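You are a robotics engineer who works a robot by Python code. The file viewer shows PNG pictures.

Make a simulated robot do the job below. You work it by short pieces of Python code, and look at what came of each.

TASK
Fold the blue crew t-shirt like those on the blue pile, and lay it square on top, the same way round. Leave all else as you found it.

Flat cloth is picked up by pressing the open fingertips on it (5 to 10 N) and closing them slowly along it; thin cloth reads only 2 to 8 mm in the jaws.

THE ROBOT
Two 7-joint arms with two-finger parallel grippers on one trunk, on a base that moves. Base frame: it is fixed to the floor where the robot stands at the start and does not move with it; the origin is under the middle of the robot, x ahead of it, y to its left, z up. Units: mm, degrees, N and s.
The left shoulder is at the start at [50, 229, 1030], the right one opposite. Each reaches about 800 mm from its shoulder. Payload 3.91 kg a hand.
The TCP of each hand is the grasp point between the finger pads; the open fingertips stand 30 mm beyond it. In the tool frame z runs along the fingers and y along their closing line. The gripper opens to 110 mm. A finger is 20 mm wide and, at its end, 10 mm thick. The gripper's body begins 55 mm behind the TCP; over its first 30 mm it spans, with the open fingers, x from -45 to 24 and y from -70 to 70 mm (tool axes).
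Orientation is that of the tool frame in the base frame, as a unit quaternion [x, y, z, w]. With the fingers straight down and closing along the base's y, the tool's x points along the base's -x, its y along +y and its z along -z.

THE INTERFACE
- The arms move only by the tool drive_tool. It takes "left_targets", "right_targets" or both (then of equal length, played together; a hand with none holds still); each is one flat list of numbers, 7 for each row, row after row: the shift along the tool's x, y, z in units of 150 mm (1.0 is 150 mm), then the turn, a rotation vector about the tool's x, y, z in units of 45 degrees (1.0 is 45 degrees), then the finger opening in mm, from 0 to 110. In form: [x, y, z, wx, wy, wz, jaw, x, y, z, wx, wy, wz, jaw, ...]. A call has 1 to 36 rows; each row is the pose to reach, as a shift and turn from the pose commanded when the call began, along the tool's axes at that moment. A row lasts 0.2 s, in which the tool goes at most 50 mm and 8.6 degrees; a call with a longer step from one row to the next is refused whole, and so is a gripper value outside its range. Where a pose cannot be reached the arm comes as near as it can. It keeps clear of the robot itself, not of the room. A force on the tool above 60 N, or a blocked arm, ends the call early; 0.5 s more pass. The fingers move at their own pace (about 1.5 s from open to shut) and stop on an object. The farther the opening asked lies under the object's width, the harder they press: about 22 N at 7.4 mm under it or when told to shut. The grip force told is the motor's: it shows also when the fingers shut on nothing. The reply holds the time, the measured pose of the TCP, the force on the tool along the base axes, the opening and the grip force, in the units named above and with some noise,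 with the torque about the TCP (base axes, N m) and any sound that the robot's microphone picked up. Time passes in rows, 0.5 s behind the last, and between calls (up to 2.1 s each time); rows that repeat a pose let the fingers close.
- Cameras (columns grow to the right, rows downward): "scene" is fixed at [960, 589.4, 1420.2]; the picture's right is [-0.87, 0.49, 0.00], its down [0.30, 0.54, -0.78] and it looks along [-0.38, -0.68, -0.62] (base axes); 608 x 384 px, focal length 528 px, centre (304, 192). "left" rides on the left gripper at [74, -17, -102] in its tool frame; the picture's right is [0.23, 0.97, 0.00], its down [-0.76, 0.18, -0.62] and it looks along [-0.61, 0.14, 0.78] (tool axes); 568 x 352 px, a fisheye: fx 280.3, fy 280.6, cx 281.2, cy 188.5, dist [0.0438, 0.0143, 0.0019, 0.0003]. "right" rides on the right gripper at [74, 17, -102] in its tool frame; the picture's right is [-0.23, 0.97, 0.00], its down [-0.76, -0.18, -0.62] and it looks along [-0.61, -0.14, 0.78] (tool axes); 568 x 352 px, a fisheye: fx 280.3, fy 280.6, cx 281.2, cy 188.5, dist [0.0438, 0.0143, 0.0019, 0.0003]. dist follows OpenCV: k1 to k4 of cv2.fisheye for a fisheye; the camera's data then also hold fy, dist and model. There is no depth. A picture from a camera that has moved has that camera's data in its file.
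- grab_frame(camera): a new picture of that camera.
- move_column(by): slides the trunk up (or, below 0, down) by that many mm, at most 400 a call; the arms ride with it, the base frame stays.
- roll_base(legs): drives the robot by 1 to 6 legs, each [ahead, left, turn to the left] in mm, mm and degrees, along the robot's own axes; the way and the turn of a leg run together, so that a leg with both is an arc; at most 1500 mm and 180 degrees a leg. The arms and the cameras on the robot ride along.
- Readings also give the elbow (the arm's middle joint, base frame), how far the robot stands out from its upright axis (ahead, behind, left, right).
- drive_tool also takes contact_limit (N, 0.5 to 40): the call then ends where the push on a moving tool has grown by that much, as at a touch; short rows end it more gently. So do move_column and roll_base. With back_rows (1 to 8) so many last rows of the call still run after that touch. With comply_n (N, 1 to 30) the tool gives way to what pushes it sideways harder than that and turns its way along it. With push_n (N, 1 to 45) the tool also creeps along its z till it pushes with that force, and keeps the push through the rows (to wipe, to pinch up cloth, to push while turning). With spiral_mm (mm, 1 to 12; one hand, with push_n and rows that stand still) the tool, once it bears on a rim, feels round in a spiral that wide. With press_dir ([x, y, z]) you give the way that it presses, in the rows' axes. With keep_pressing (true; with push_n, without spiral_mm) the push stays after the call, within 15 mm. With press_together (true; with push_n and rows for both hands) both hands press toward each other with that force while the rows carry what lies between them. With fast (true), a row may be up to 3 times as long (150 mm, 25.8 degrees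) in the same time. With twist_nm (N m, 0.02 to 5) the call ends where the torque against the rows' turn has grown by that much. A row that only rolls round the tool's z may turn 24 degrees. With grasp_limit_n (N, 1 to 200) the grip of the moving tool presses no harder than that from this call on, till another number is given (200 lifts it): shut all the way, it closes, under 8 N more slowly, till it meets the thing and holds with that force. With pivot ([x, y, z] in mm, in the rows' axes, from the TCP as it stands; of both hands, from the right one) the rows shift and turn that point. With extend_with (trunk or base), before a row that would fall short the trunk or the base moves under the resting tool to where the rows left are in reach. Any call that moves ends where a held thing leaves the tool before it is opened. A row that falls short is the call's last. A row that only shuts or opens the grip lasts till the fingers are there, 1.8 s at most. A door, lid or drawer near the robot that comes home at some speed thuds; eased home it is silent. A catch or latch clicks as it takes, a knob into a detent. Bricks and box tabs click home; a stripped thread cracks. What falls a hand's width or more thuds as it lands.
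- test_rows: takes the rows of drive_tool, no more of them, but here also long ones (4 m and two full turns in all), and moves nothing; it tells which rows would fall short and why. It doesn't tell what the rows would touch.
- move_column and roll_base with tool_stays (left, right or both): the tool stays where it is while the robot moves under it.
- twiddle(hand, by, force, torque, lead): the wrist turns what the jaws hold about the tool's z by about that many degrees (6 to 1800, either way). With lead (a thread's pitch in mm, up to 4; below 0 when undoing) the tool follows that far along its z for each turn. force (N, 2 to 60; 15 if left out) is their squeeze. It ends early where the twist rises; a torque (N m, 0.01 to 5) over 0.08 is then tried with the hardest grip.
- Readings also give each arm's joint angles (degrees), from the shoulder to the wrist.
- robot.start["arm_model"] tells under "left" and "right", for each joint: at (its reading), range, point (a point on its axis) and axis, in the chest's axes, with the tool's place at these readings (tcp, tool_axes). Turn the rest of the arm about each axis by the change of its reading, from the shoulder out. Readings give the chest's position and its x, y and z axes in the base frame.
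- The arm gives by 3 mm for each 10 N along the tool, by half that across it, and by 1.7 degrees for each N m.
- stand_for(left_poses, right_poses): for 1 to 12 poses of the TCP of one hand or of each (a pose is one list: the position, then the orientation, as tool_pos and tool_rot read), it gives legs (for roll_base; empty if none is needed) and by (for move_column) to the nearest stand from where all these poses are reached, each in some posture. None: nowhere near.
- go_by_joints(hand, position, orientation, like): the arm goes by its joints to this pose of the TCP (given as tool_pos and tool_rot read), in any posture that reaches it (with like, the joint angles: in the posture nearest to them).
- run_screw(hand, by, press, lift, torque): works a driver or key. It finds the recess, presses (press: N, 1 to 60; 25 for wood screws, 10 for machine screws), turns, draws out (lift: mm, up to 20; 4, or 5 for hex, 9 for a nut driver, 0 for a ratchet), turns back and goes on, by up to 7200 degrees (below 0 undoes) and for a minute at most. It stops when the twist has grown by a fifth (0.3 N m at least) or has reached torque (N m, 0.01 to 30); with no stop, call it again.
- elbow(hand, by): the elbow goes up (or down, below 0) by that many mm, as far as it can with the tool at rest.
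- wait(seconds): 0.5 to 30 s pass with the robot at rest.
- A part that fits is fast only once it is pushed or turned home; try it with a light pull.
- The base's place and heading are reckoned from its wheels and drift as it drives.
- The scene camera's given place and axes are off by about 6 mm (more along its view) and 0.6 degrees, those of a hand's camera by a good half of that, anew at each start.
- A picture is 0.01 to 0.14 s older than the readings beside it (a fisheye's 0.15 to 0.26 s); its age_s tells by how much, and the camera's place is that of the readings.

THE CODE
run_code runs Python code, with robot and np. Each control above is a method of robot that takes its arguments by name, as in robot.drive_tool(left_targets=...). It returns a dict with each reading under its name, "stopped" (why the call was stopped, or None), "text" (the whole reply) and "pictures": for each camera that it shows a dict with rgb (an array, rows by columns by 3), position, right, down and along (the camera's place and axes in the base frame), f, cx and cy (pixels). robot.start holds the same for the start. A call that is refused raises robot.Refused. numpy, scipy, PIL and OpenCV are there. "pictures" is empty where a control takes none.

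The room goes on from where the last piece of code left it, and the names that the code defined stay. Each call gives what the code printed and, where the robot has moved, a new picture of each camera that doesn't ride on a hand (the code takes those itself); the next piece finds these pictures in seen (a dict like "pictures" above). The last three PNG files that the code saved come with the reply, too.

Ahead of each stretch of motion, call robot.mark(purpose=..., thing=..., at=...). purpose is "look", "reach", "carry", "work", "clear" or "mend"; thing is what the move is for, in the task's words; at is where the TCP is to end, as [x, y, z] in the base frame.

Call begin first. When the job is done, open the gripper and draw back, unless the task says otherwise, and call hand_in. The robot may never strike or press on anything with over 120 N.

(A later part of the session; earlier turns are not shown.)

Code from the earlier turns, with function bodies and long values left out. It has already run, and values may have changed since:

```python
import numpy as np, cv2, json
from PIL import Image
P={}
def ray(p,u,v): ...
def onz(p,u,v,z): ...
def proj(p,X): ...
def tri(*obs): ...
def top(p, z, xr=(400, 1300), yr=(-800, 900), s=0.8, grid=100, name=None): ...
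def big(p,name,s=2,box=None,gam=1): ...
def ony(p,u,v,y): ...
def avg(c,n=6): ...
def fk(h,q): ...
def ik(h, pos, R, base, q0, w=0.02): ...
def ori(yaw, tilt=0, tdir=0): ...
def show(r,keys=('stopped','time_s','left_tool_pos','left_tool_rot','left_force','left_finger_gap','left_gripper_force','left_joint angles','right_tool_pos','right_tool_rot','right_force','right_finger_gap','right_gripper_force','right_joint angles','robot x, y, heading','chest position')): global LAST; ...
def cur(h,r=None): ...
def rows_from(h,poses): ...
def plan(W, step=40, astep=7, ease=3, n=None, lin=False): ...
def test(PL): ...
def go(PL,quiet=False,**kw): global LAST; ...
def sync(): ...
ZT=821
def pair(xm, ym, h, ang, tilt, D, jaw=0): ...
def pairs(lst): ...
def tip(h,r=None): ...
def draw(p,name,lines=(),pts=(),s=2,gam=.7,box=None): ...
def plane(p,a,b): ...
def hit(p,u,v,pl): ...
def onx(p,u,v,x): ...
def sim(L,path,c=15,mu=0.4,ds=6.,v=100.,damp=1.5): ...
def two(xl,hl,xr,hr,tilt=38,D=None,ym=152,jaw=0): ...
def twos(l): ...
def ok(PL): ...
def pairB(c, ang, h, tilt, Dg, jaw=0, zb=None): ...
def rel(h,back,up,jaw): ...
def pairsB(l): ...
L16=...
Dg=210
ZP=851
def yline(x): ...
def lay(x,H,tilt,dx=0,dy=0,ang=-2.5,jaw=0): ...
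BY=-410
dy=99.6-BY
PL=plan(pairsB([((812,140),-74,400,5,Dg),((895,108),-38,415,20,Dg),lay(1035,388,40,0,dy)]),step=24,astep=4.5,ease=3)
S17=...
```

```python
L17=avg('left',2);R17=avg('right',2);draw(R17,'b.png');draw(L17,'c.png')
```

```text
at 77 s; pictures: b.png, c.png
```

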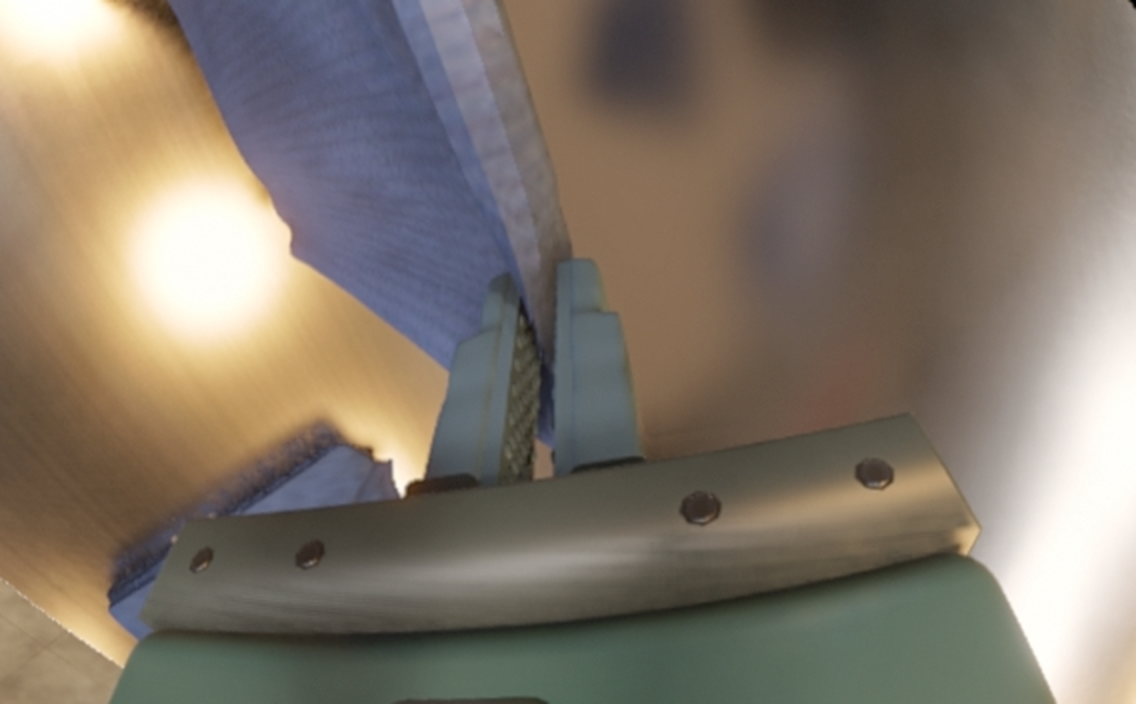

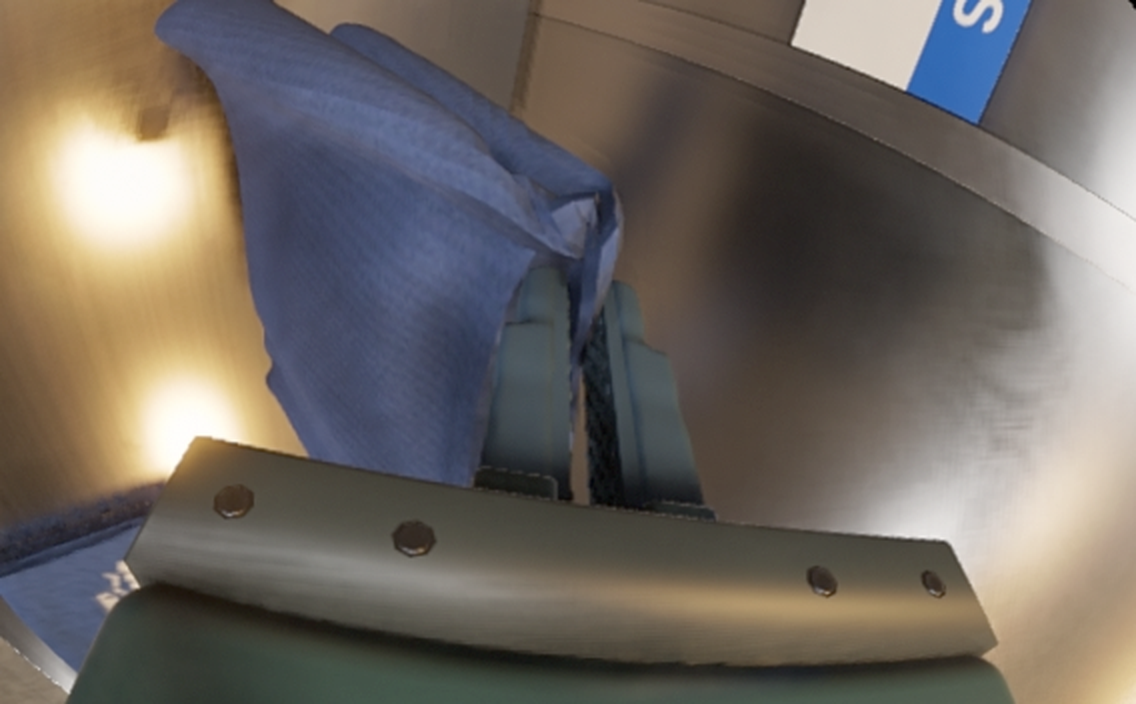

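```python
print('roll end',tri((S17,226/2,720/2),(L17,157/2,32/2)))
print('hem right',tri((S17,83/2,425/2),(L17,267/2,378/2),(R17,292/2,252/2)))
print('hem mid',tri((S17,108/2,578/2),(L17,240/2,200/2)))
for z in(880,900,920): print(z,'collar corner',onz(L17,335/2,30/2,z).round(),'roll other',onz(L17,270/2,2/2,z).round())
print(tip('left'),tip('right'))
```

```text
roll end (array([973.1, 195.9, 920.4]), [4.4, 4.4])
hem right (array([1007.3,  -75.4,  943.4]), [2.3, 3.6, 1.6])
hem mid (array([1012.2,   81. ,  941.4]), [2.3, 2.3])
880 collar corner [1101.  183.  880.] roll other [1051.  206.  880.]
900 collar corner [1094.  186.  900.] roll other [1046.  208.  900.]
920 collar corner [1087.  189.  920.] roll other [1041.  209.  920.]
[1039.70212909  167.71151193 1233.55139652] [1031.3766071  -40.2395216 1238.9246757]
at 77 s; pictures: none, as the robot has not moved
```

```python
r=robot.roll_base(legs=[[15,-509,0]]);show(r);sync()
L18=avg('left',2);R18=avg('right',2);S18=avg('scene',2);draw(S18,'a.png',gam=.6);draw(R18,'b.png');draw(L18,'c.png')
```

```text
time_s: 81.8
left_tool_pos: [1033.1, -300.2, 1255.2]
left_tool_rot: [0.673, 0.656, 0.239, 0.245]
left_force: [0.5, -0.4, -1.0]
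left_wrist_torque: [0.01, 0.03, -0.03]
left_finger_gap: 7.2
left_gripper_force: 14.2
left_joint angles: [100.4, 5.8, -76.4, 44.1, 63.5, -74.7, -54.3]
left_elbow: [671.2, -138.6, 1308.5]
right_tool_pos: [1030.0, -508.1, 1262.1]
right_tool_rot: [0.671, 0.658, 0.24, 0.243]
right_force: [-0.5, 0.6, -1.2]
right_wrist_torque: [0.05, 0.04, -0.05]
right_finger_gap: 7.3
right_gripper_force: 14.8
right_joint angles: [110.3, 16.0, -98.5, 53.0, -98.5, 68.7, -47.8]
right_elbow: [666.1, -675.3, 1352.8]
trunk travel left (down, up): [-471.0, 32.0]
robot x, y, heading: [324.7, -387.0, 1.0]
stands out: [742.0, 295.0, 311.0, 362.0]
chest position: [322.6, -386.4, 1249.9]
chest axes: [[0.9997, 0.0228, -0.0001], [-0.0228, 0.9997, -0.0003], [0.0001, 0.0003, 1.0]]
at 83 s; pictures: scene, a.png, b.png, c.png
```

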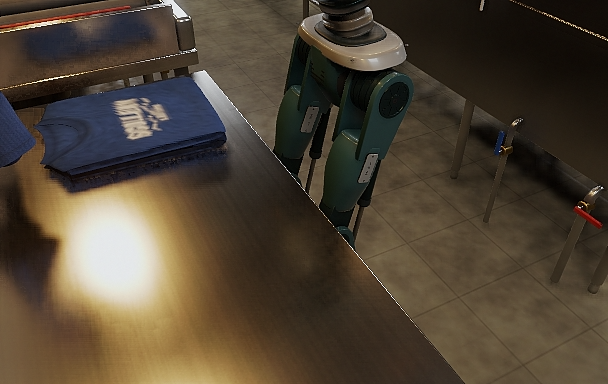

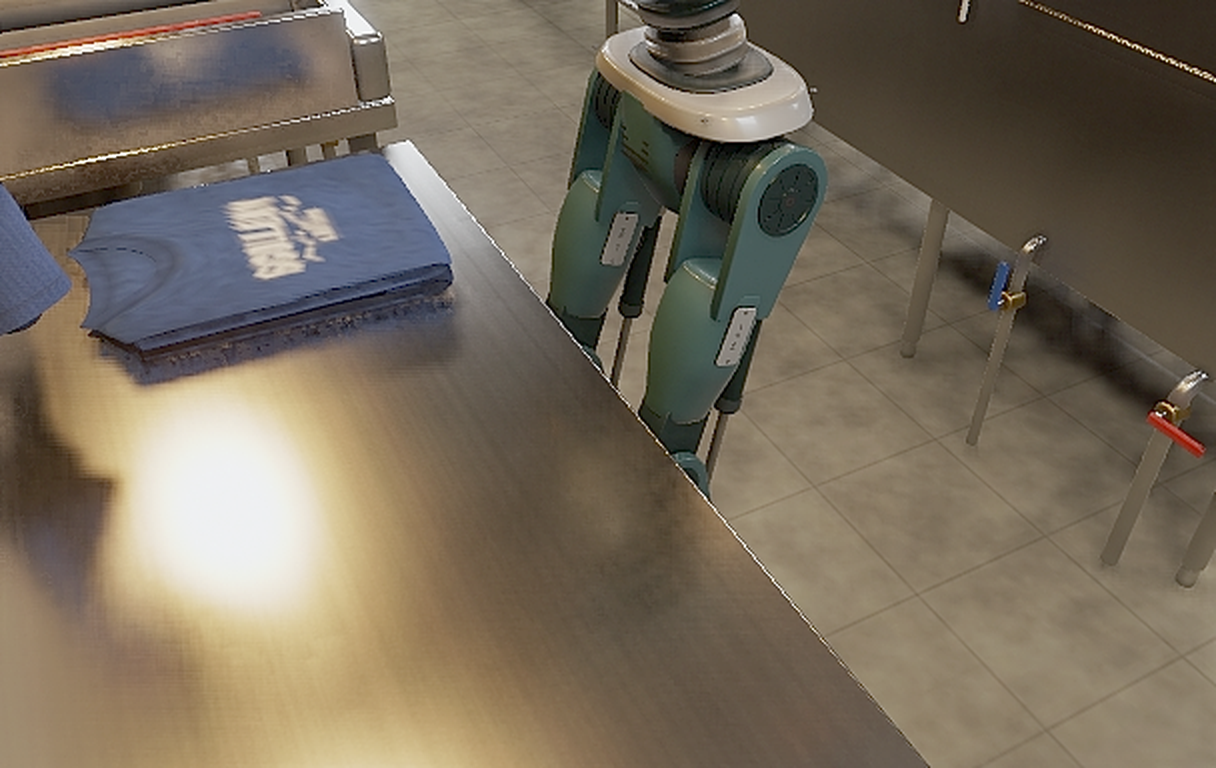

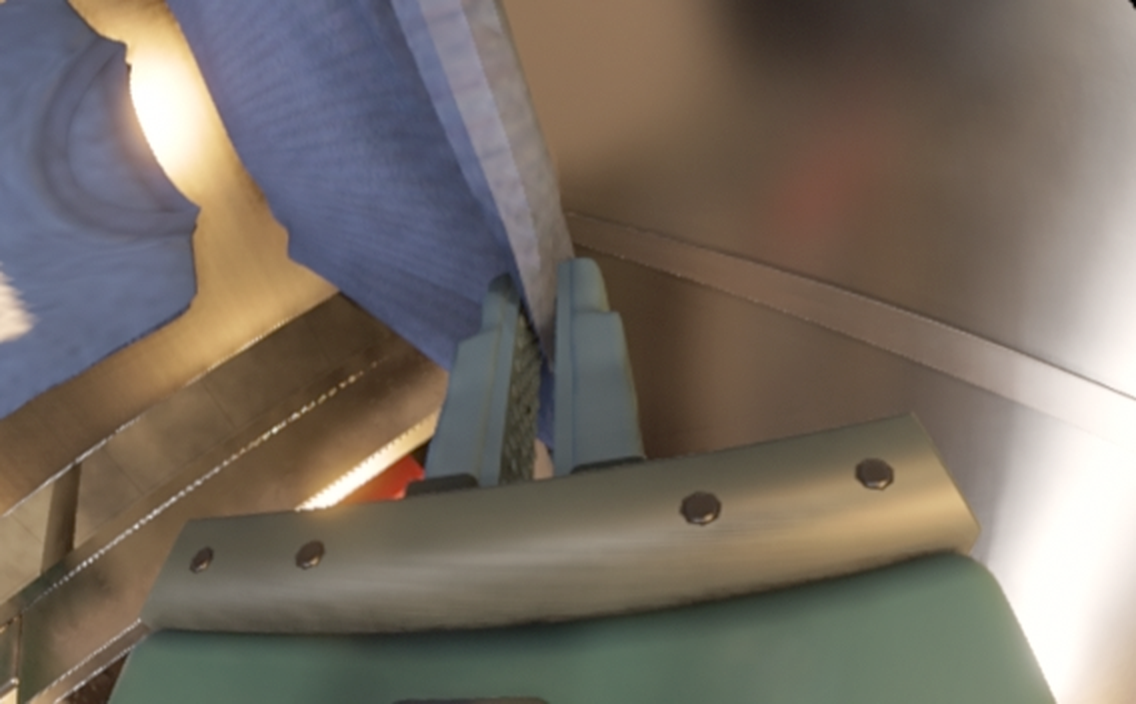

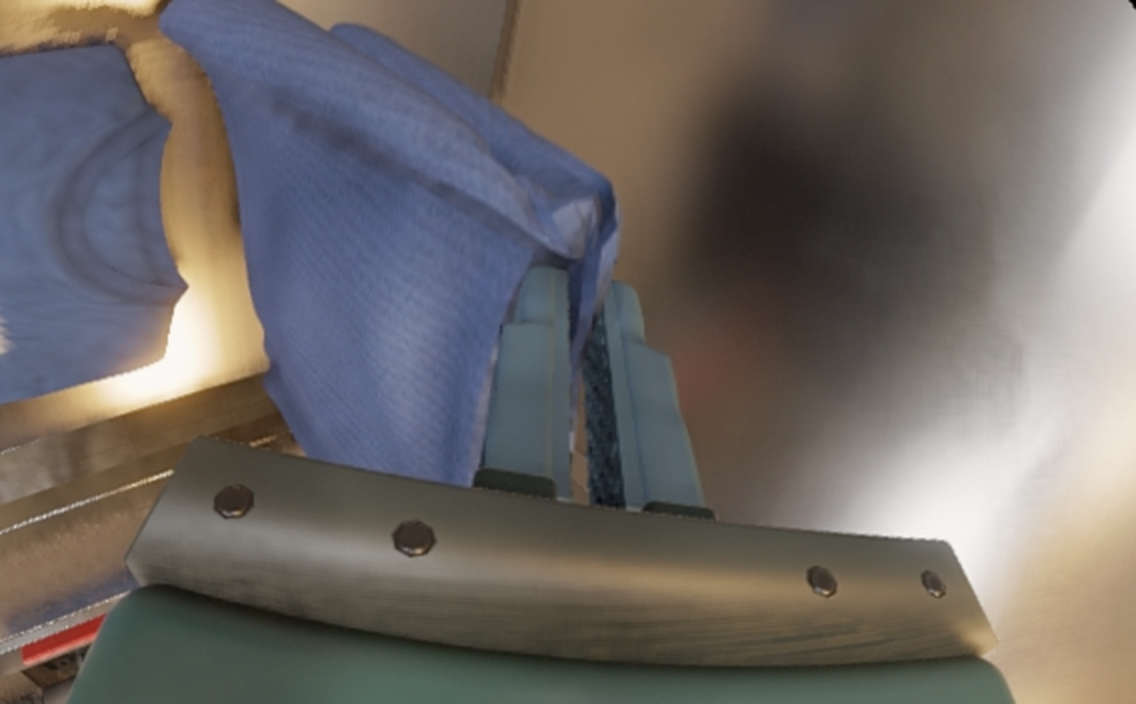

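```python
print('tip L',tri((L18,172/2,124/2),(R18,126/2,43/2)),'tip R',tri((L18,189/2,287/2),(R18,201/2,208/2)))
print('corner R',tri((L18,166/2,356/2),(R18,194/2,303/2)))
for z in(840,848):
  print(z,'L: cornerL',onz(L18,116/2,44/2,z).round(),'edgeL',onz(L18,1/2,57/2,z).round(),'cornerR',onz(L18,166/2,356/2,z).round(),'edgeR',onz(L18,1/2,404/2,z).round())
  print(z,'R: cornerR',onz(R18,194/2,303/2,z).round(),'edgeR',onz(R18,1/2,418/2,z).round())
print('hem right',tri((L18,267/2,378/2),(R18,290/2,254/2)),'roll',tri((S18,70/2,285/2),(L18,160/2,25/2)))
print(tip('left'),tip('right'))
a=top(L18,846,xr=(760,1120),yr=(-660,-220),s=1.4,grid=50);b=top(R18,846,xr=(760,1120),yr=(-660,-220),s=1.4,grid=50)
c=top(L16,848,xr=(600,1040),yr=(-660,-220),s=1.4,grid=50);d=top(S18,848,xr=(600,1040),yr=(-660,-220),s=1.4,grid=50)
Image.fromarray(np.vstack([np.hstack([a,b]),np.hstack([c,d])])).save('a.png')
```

```text
tip L (array([ 991.8, -353.4,  848.2]), [1.8, 1.8]) tip R (array([ 986.2, -496.7,  854.2]), [1.4, 1.4])
corner R (array([ 946.3, -560.2,  858.3]), [6.0, 6.0])
840 L: cornerL [ 958. -289.  840.] edgeL [ 876. -286.  840.] cornerR [ 952. -572.  840.] edgeR [ 787. -568.  840.]
840 R: cornerR [ 939. -566.  840.] edgeR [ 740. -550.  840.]
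848 L: cornerL [ 958. -288.  848.] edgeL [ 878. -285.  848.] cornerR [ 952. -566.  848.] edgeR [ 790. -562.  848.]
848 R: cornerR [ 940. -564.  848.] edgeR [ 743. -548.  848.]
hem right (array([1025.6, -543.6,  949.1]), [3.2, 3.2]) roll (array([ 986.7, -267. ,  941.9]), [3.1, 3.1])
[1052.38609342 -300.68586031 1232.22587237] [1049.25885179 -508.40802497 1239.09996199]
at 83 s; pictures: a.png
```

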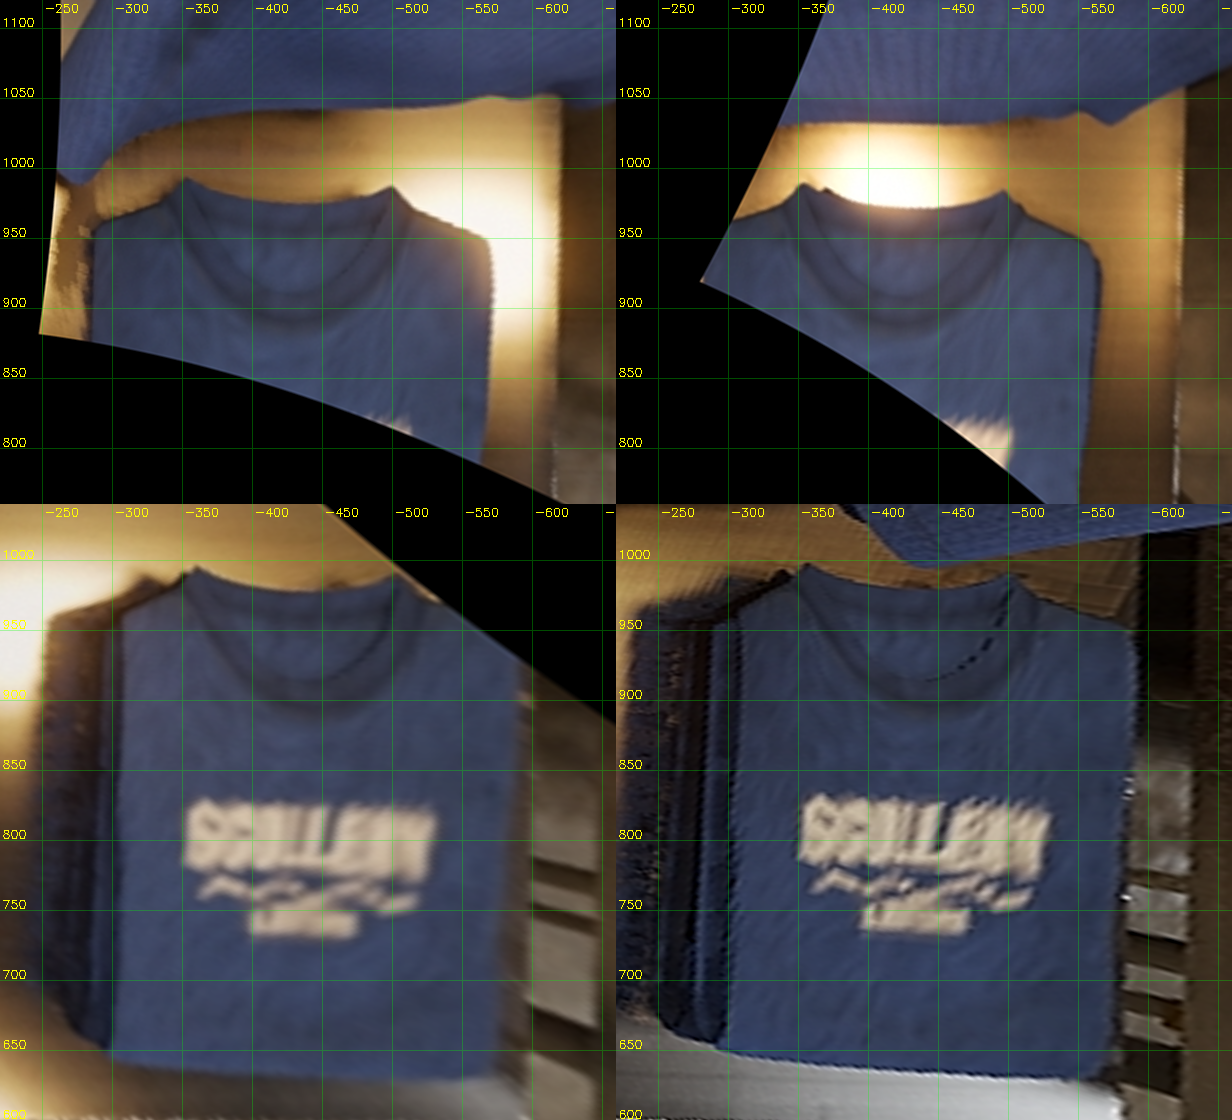

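```python
ZP=853
def yline(x): return -414-(x-640)*0.04
def layp(x,H,tilt,ang=-2.3,jaw=0,dy=0):
    p=pairB(*lay(x,H,tilt,0,dy,ang,jaw))
    p['left']=(p['left'][0]+[0,0,2.5],)+p['left'][1:]
    return p
def lays(l):
    ps=[layp(*a) for a in l];return {h:[p[h] for p in ps] for h in('left','right')}
PL=plan(lays([(1050,338,40),(1033,309,40),(938,262,39),(900,226,38)]),step=18,ease=2)
if ok(PL):
    robot.mark(purpose='carry',thing='blue crew t-shirt',at=[645,-310,895])
    r=go(PL)
    L19=avg('left',1);R19=avg('right',1);S19=avg('scene',2);big(S19,'a.png',4,(0,0,300,230),.6);draw(R19,'b.png');draw(L19,'c.png')
```

```text
17 rows; every row is in reach
time_s: 87.0
left_tool_pos: [886.7, -319.1, 1103.8]
left_tool_rot: [0.681, 0.655, 0.227, 0.234]
left_force: [0.9, -1.3, 0.2]
left_wrist_torque: [0.0, 0.0, -0.07]
left_finger_gap: 7.1
left_gripper_force: 14.6
left_joint angles: [85.3, 25.0, -83.6, 98.0, 50.7, -81.3, -19.9]
left_elbow: [654.5, -38.4, 1229.4]
right_tool_pos: [876.6, -530.8, 1103.4]
right_tool_rot: [0.681, 0.654, 0.227, 0.237]
right_force: [0.0, 0.5, -0.5]
right_wrist_torque: [0.02, 0.03, -0.01]
right_finger_gap: 7.3
right_gripper_force: 14.5
right_joint angles: [105.1, 39.2, -108.3, 108.1, -120.0, 68.4, -8.7]
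right_elbow: [629.1, -789.3, 1307.2]
left joints allow a turn about the tool's z of: [170.0, -250.0]
right joints allow a turn about the tool's z of: [220.0, -180.0]
trunk travel left (down, up): [-471.0, 32.0]
robot x, y, heading: [324.8, -387.2, 1.0]
stands out: [594.0, 295.0, 401.0, 476.0]
chest position: [322.3, -387.6, 1251.0]
chest axes: [[0.9997, 0.0228, -0.0001], [-0.0228, 0.9997, 0.0], [0.0001, 0.0, 1.0]]
at 87 s; pictures: scene, a.png, b.png, c.png
```

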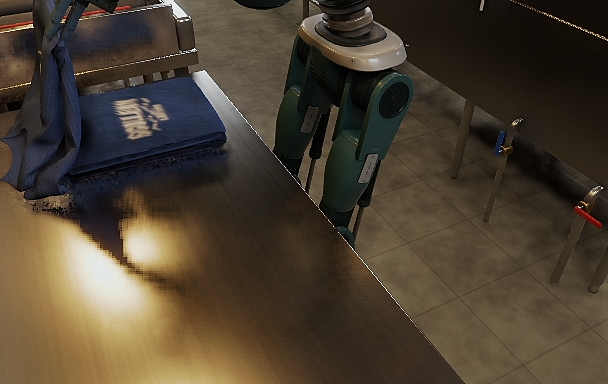

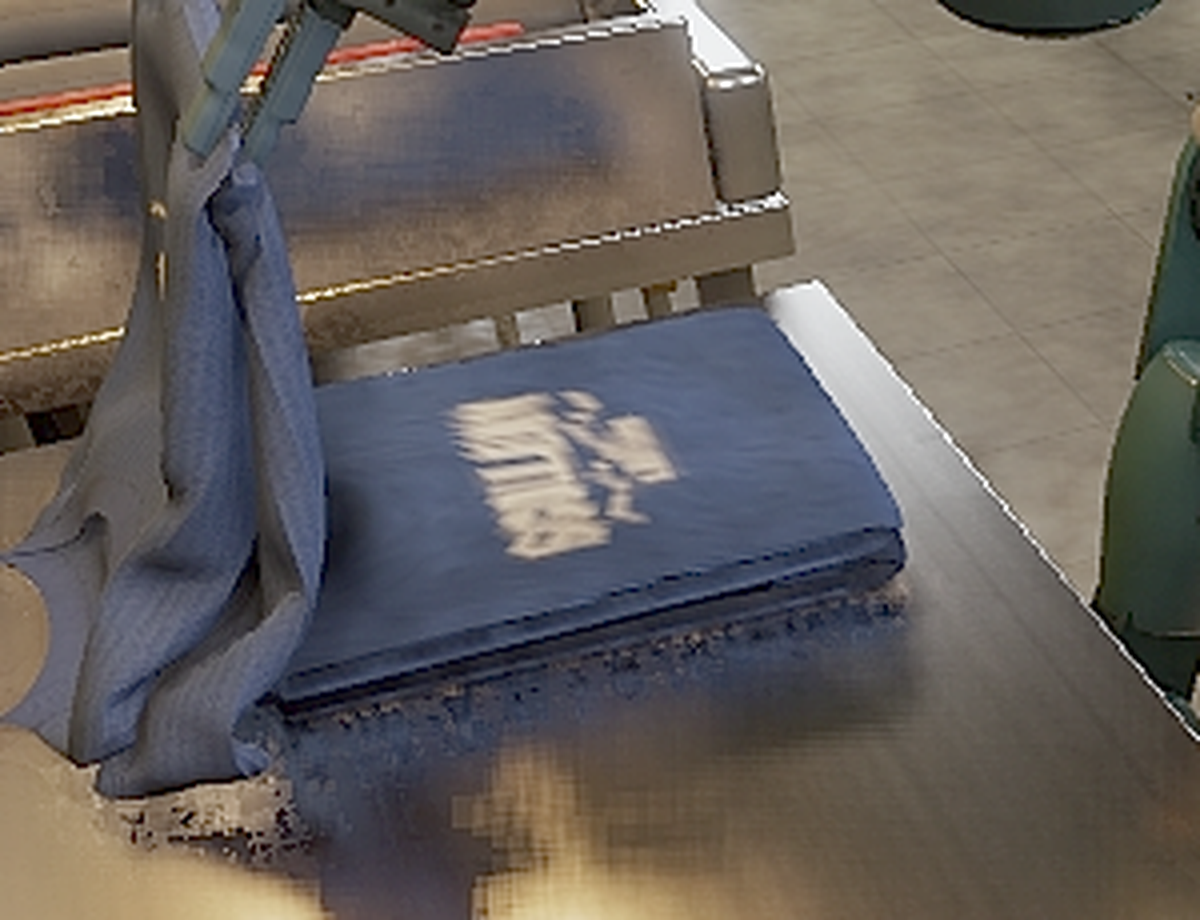

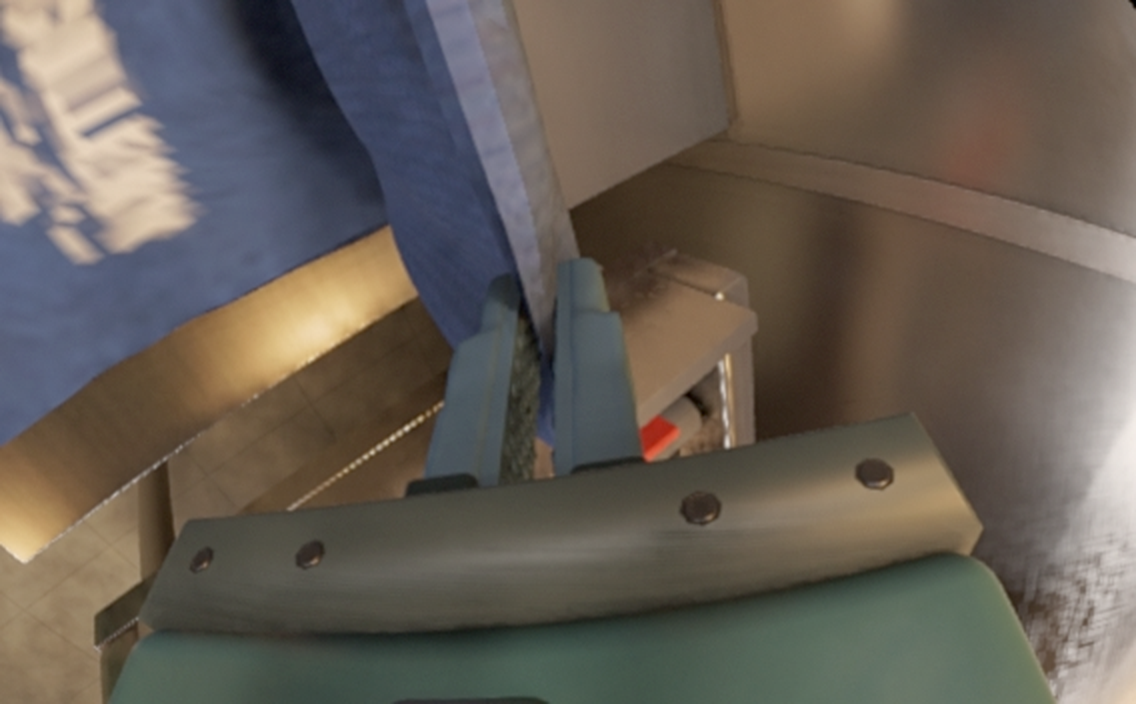

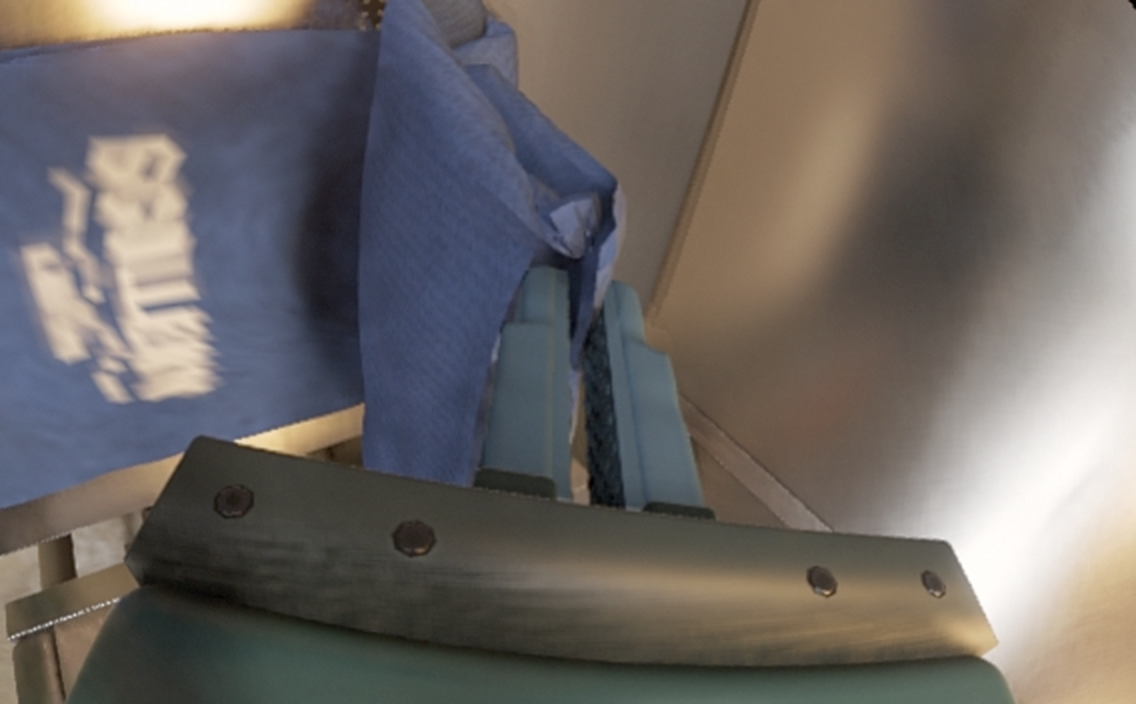

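```python
for z in(825,840,855): print(z,[ (n,onz(S19,u/4,v/4,z).round()[:2]) for n,u,v in[('tipL',0,720),('tipR',0,553),('shoulderL',78,765),('roll a',100,790),('roll b',265,770),('pile corner',275,690)]])
print(tip('left'),tip('right'))
big(S19,'a.png',8,(0,90,130,220),.55)
big(L19,'b.png',6,(150,0,340,140),.7)
```

```text
825 [('tipL', array([1072., -372.])), ('tipR', array([1058., -529.])), ('shoulderL', array([1044., -318.])), ('roll a', array([1038., -294.])), ('roll b', array([ 971., -273.])), ('pile corner', array([ 956., -334.]))]
840 [('tipL', array([1069., -348.])), ('tipR', array([1056., -501.])), ('shoulderL', array([1042., -295.])), ('roll a', array([1036., -272.])), ('roll b', array([ 971., -251.])), ('pile corner', array([ 956., -311.]))]
855 [('tipL', array([1066., -324.])), ('tipR', array([1053., -473.])), ('shoulderL', array([1040., -272.])), ('roll a', array([1034., -249.])), ('roll b', array([ 970., -229.])), ('pile corner', array([ 956., -288.]))]
[ 905.18859591 -319.74073524 1080.18302983] [ 895.19043711 -531.57698101 1079.86721545]
at 87 s; pictures: a.png, b.png
```

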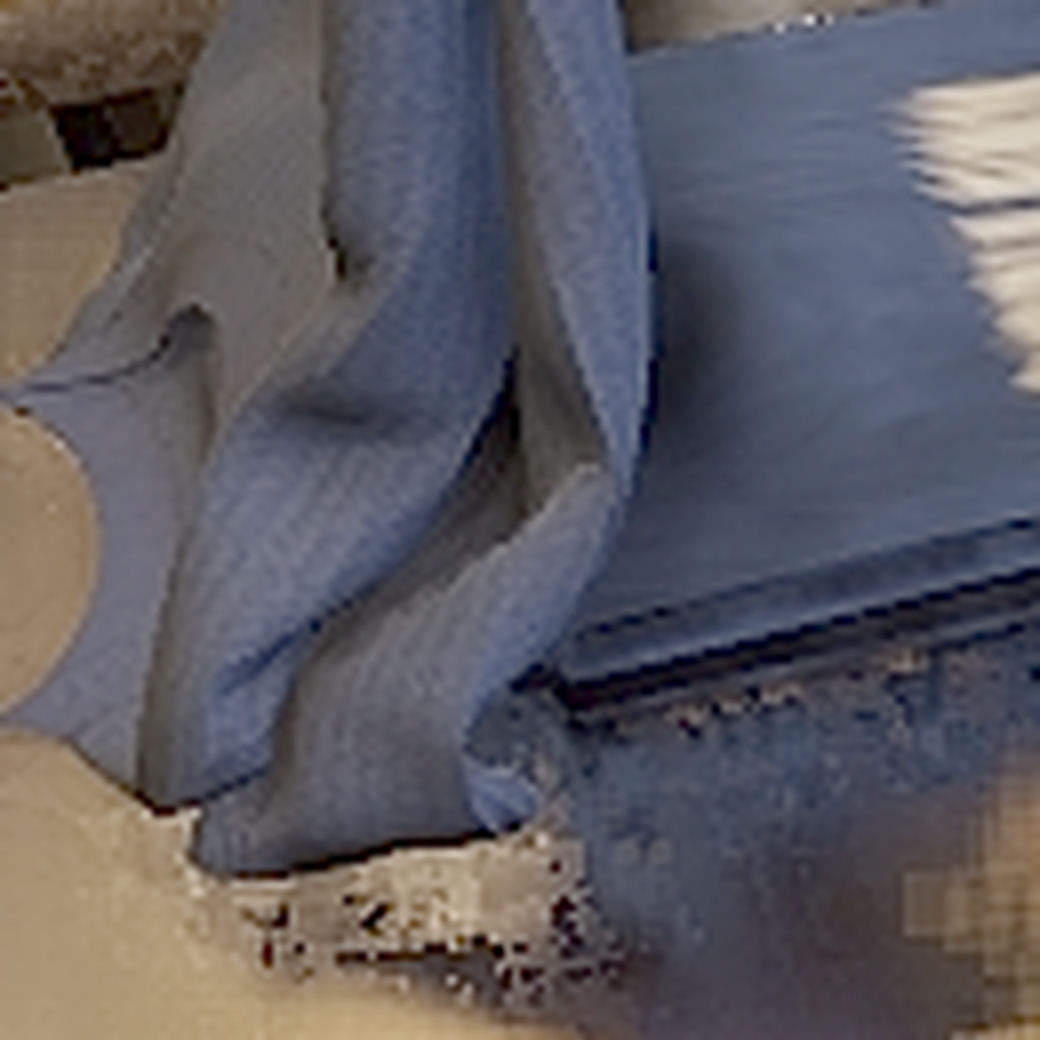

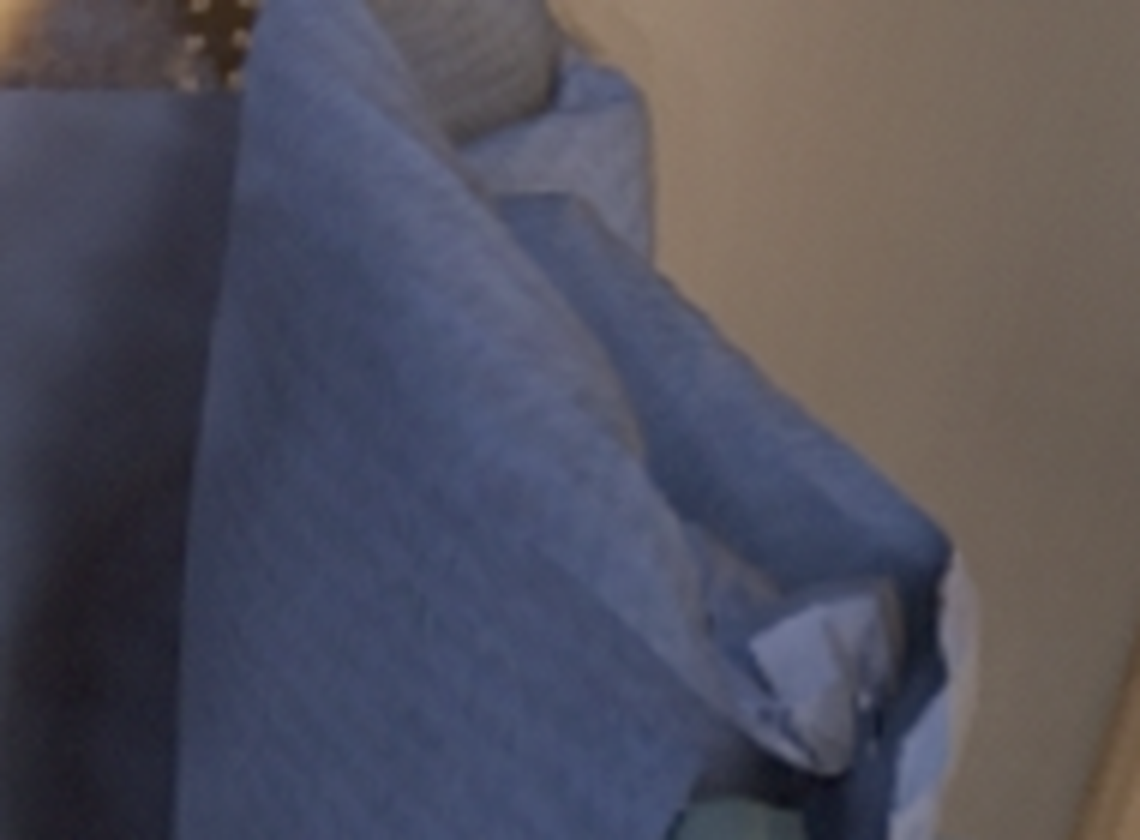

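```python
PL=plan(lays([(800,180,37),(735,112,36)]),step=15,ease=2)
if ok(PL):
    r=go(PL)
    L20=avg('left',1);R20=avg('right',1);S20=avg('scene',2);big(S20,'a.png',4,(0,0,300,230),.6);draw(R20,'b.png');draw(L20,'c.png')
```

```text
17 rows; every row is in reach
time_s: 91.3
left_tool_pos: [723.1, -312.4, 992.3]
left_tool_rot: [0.685, 0.659, 0.216, 0.223]
left_force: [0.1, -0.4, -0.2]
left_wrist_torque: [0.0, -0.05, -0.05]
left_finger_gap: 7.1
left_gripper_force: 14.0
left_joint angles: [72.0, 30.9, -95.5, 127.8, 32.6, -91.0, 4.8]
left_elbow: [626.2, -7.3, 1159.9]
right_tool_pos: [713.1, -522.4, 990.5]
right_tool_rot: [0.684, 0.661, 0.216, 0.222]
right_force: [0.4, -0.3, -0.3]
right_wrist_torque: [0.01, -0.04, 0.02]
right_finger_gap: 7.3
right_gripper_force: 15.0
right_joint angles: [92.3, 40.8, -118.6, 136.3, -144.9, 80.8, 21.0]
right_elbow: [629.4, -797.5, 1249.6]
left joints allow a turn about the tool's z of: [230.0, -230.0]
right joints allow a turn about the tool's z of: [190.0, -220.0]
trunk travel left (down, up): [-471.0, 32.0]
robot x, y, heading: [324.8, -387.2, 1.0]
stands out: [430.0, 295.0, 430.0, 488.0]
chest position: [322.8, -388.1, 1250.3]
chest axes: [[0.9997, 0.0228, -0.0001], [-0.0228, 0.9997, 0.0001], [0.0001, -0.0001, 1.0]]
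at 92 s; pictures: scene, a.png, b.png, c.png
```

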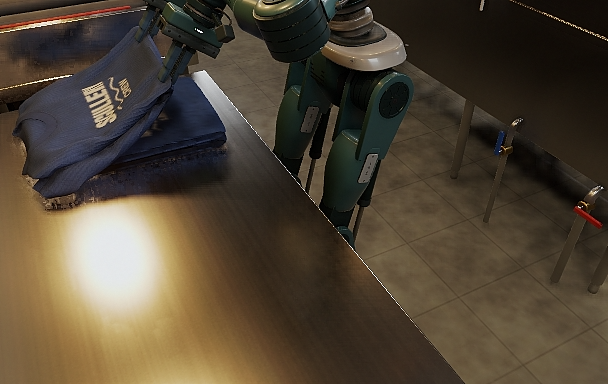

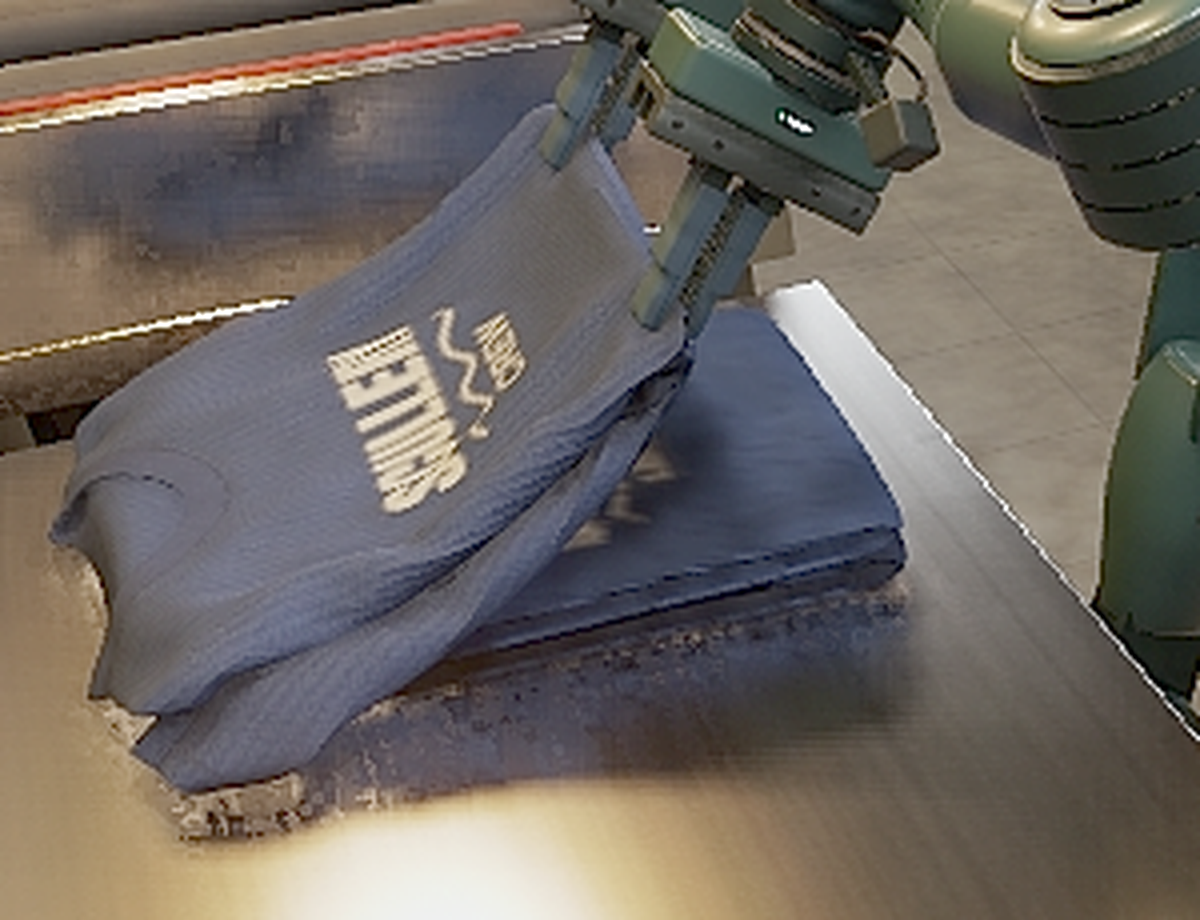

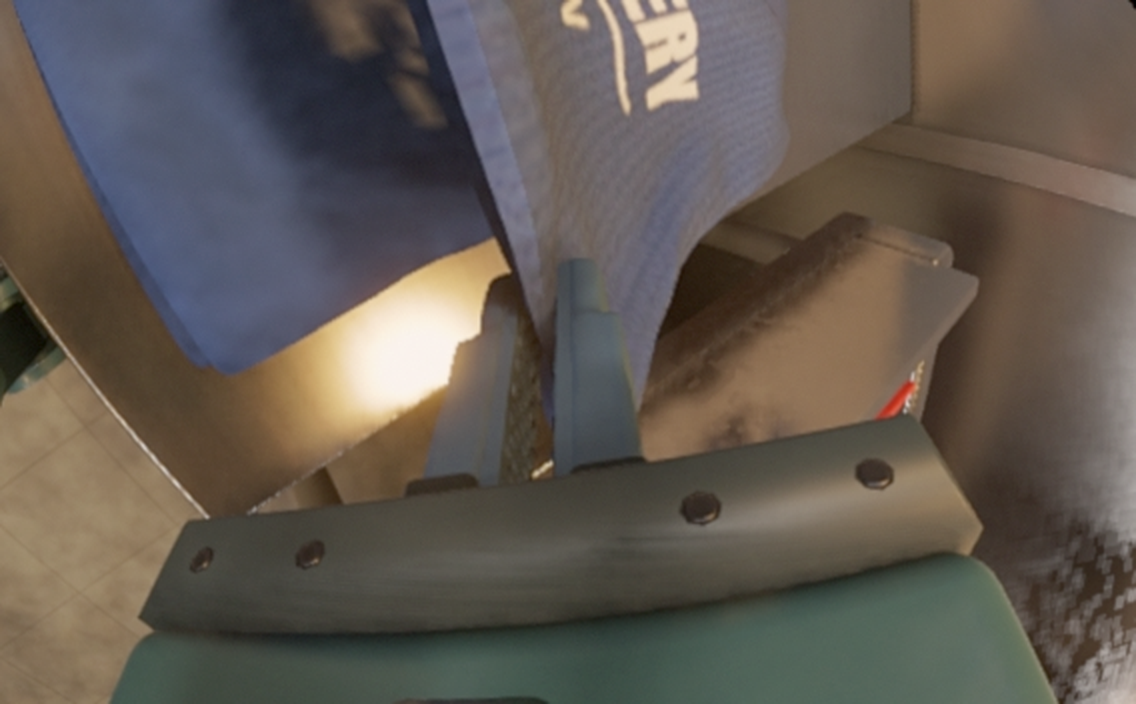

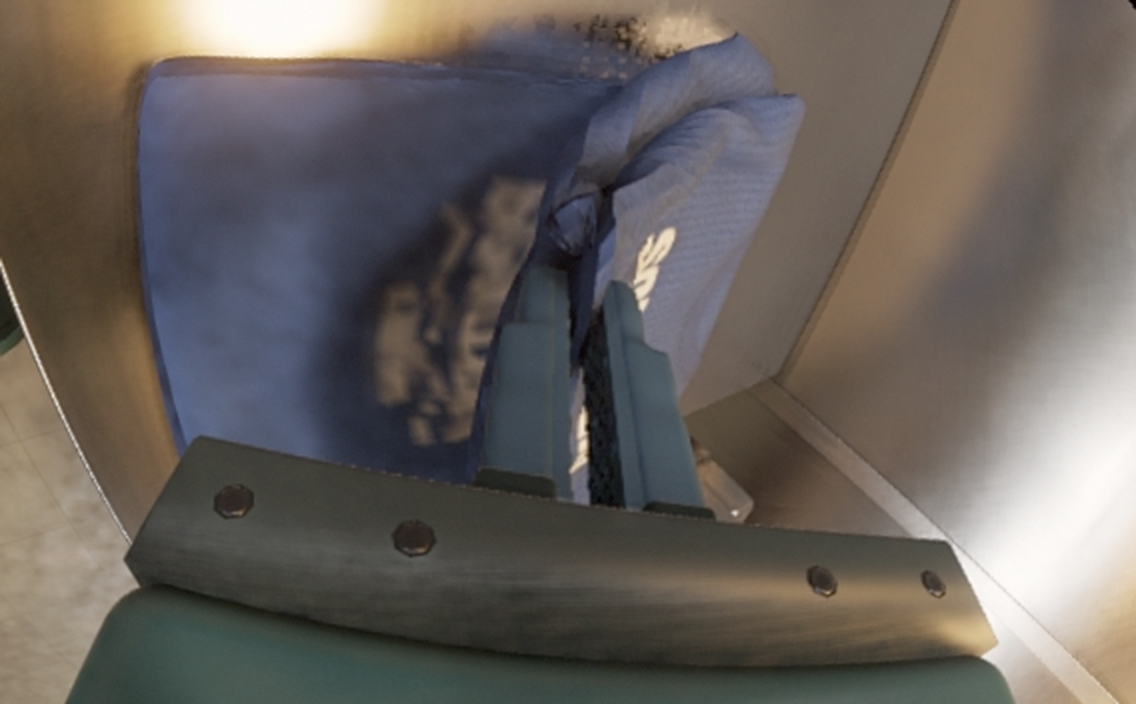

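```python
print('hem corner',tri((L20,737/2,33/2),(S20,182/4,790/4)))
print('shoulder L',tri((L20,778/2,96/2),(S20,152/4,715/4)),'tip L',tri((L20,803/2,100/2),(S20,92/4,695/4)))
print('kink',tri((L20,690/2,52/2),(S20,320/4,758/4)))
print('pile near-left',tri((L20,160/2,76/2),(S20,898/4,526/4)))
print('S top',tri((L20,672/2,230/2),(S20,388/4,512/4)), 'Y',tri((R20,698/2,98/2),(S20,328/4,358/4)))
print(tip('left'),tip('right'))
a=top(L20,852,xr=(600,1080),yr=(-660,-200),s=1.3,grid=50);b=top(R20,852,xr=(600,1080),yr=(-660,-200),s=1.3,grid=50)
Image.fromarray(np.hstack([a,b])).save('a.png')
big(S20,'b.png',7,(0,60,180,220),.55)
```

```text
hem corner (array([ 995.3, -251.9,  822.9]), [18.2, 18.2])
shoulder L (array([1002.7, -279.1,  855.7]), [8.8, 8.8]) tip L (array([1020.2, -278.2,  869.3]), [13.0, 13.0])
kink (array([ 943.2, -266.7,  819.5]), [7.5, 7.5])
pile near-left (array([ 653.7, -276.9,  855.8]), [3.9, 3.9])
S top (array([ 882.2, -350.4,  890.3]), [2.8, 2.8]) Y (array([ 874.6, -518.4,  891.8]), [4.9, 4.9])
[ 740.79694897 -313.0247281   968.08373043] [ 730.75650029 -522.94393     966.25227562]
at 92 s; pictures: a.png, b.png
```

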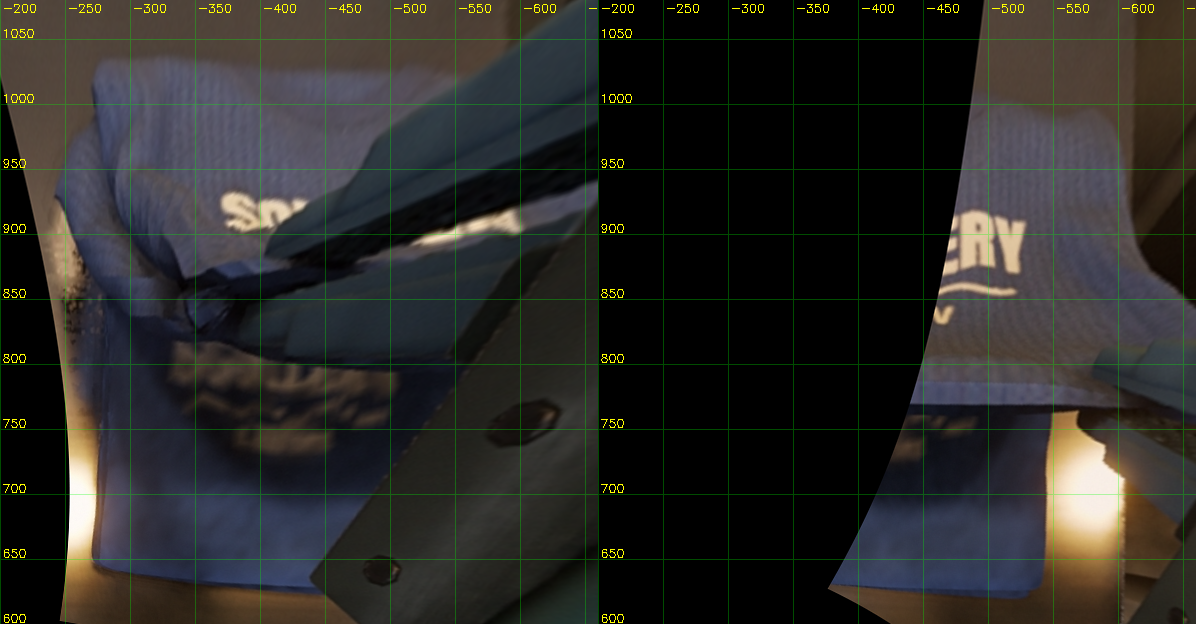

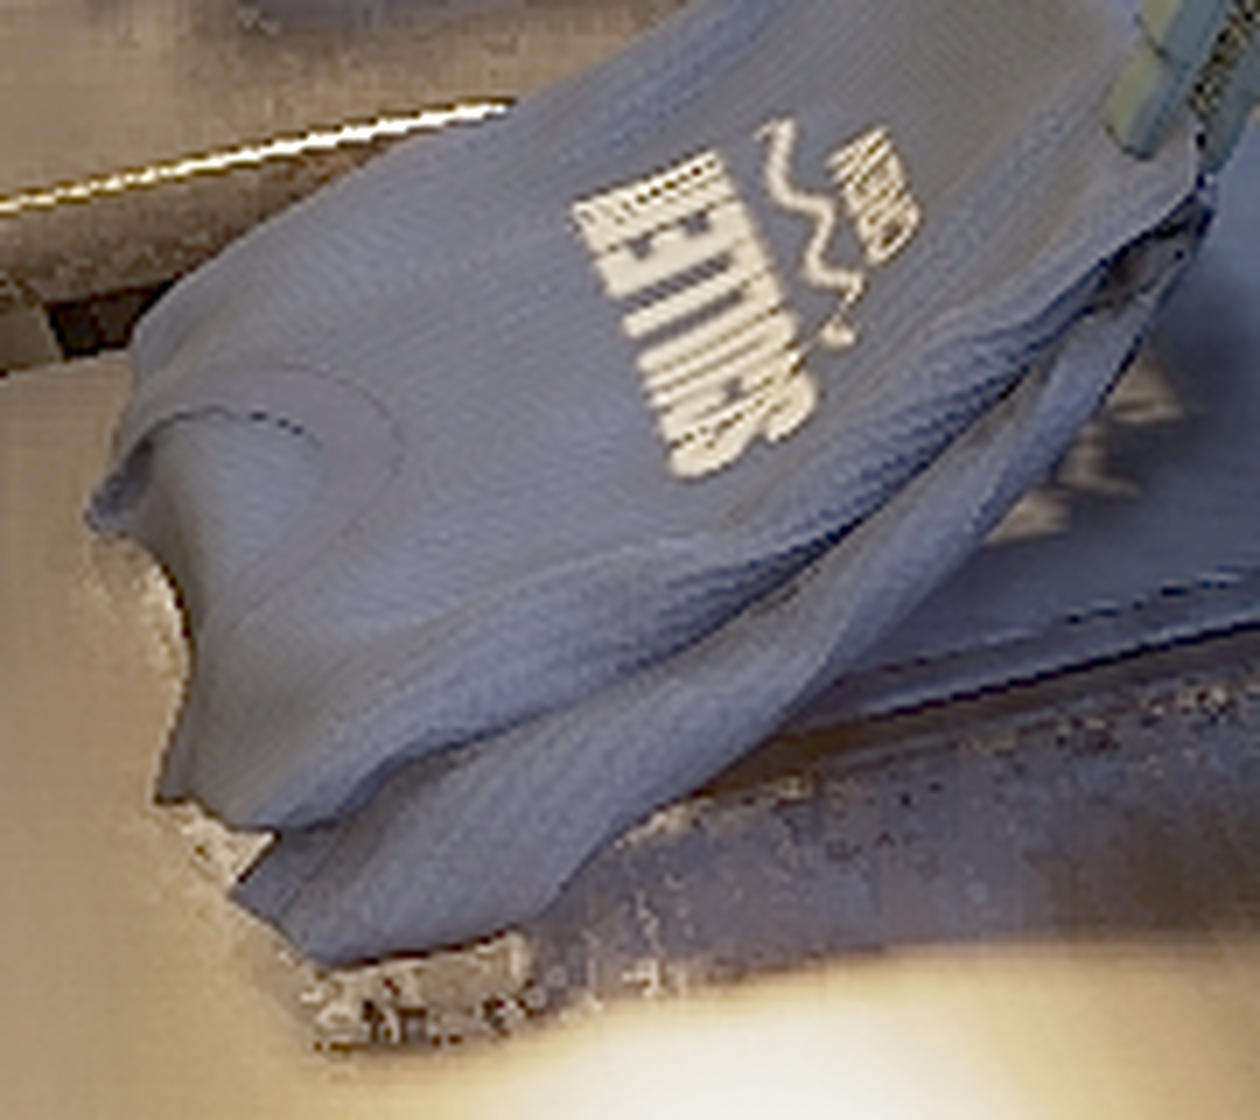

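```python
def yline(x): return -408-(x-650)*0.06
for tl in(36,32,28,24):
    PL=plan(lays([(680,66,(36+tl)/2,-3),(650,20,tl,-3.3)]),step=12,ease=2)
    if ok(PL): break
print(tl)
r=go(PL)
L21=avg('left',1);R21=avg('right',1);S21=avg('scene',2);big(S21,'a.png',5,(0,40,260,220),.6);draw(R21,'b.png');draw(L21,'c.png')
```

```text
14 rows; every row is in reach
36
time_s: 94.8
left_tool_pos: [640.6, -301.1, 899.2]
left_tool_rot: [0.69, 0.653, 0.214, 0.227]
left_force: [-0.2, 0.1, -0.1]
left_wrist_torque: [-0.02, -0.09, -0.07]
left_finger_gap: 7.2
left_gripper_force: 14.4
left_joint angles: [59.2, 31.0, -110.4, 130.9, 10.7, -91.9, 15.0]
left_elbow: [598.8, -7.2, 1105.2]
right_tool_pos: [627.1, -512.0, 898.4]
right_tool_rot: [0.689, 0.655, 0.212, 0.227]
right_force: [0.6, 1.3, -0.1]
right_wrist_torque: [0.04, -0.09, -0.01]
right_finger_gap: 7.3
right_gripper_force: 15.5
right_joint angles: [77.5, 28.3, -132.4, 136.1, -163.8, 91.3, 41.1]
right_elbow: [649.5, -741.9, 1176.8]
left joints allow a turn about the tool's z of: [230.0, -210.0]
right joints allow a turn about the tool's z of: [130.0, -230.0]
trunk travel left (down, up): [-471.0, 32.0]
robot x, y, heading: [324.8, -387.2, 1.0]
stands out: [394.0, 295.0, 438.0, 433.0]
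chest position: [322.6, -388.1, 1250.2]
chest axes: [[0.9997, 0.0227, 0.0], [-0.0227, 0.9997, 0.0], [0.0, 0.0, 1.0]]
at 96 s; pictures: scene, a.png, b.png, c.png
```

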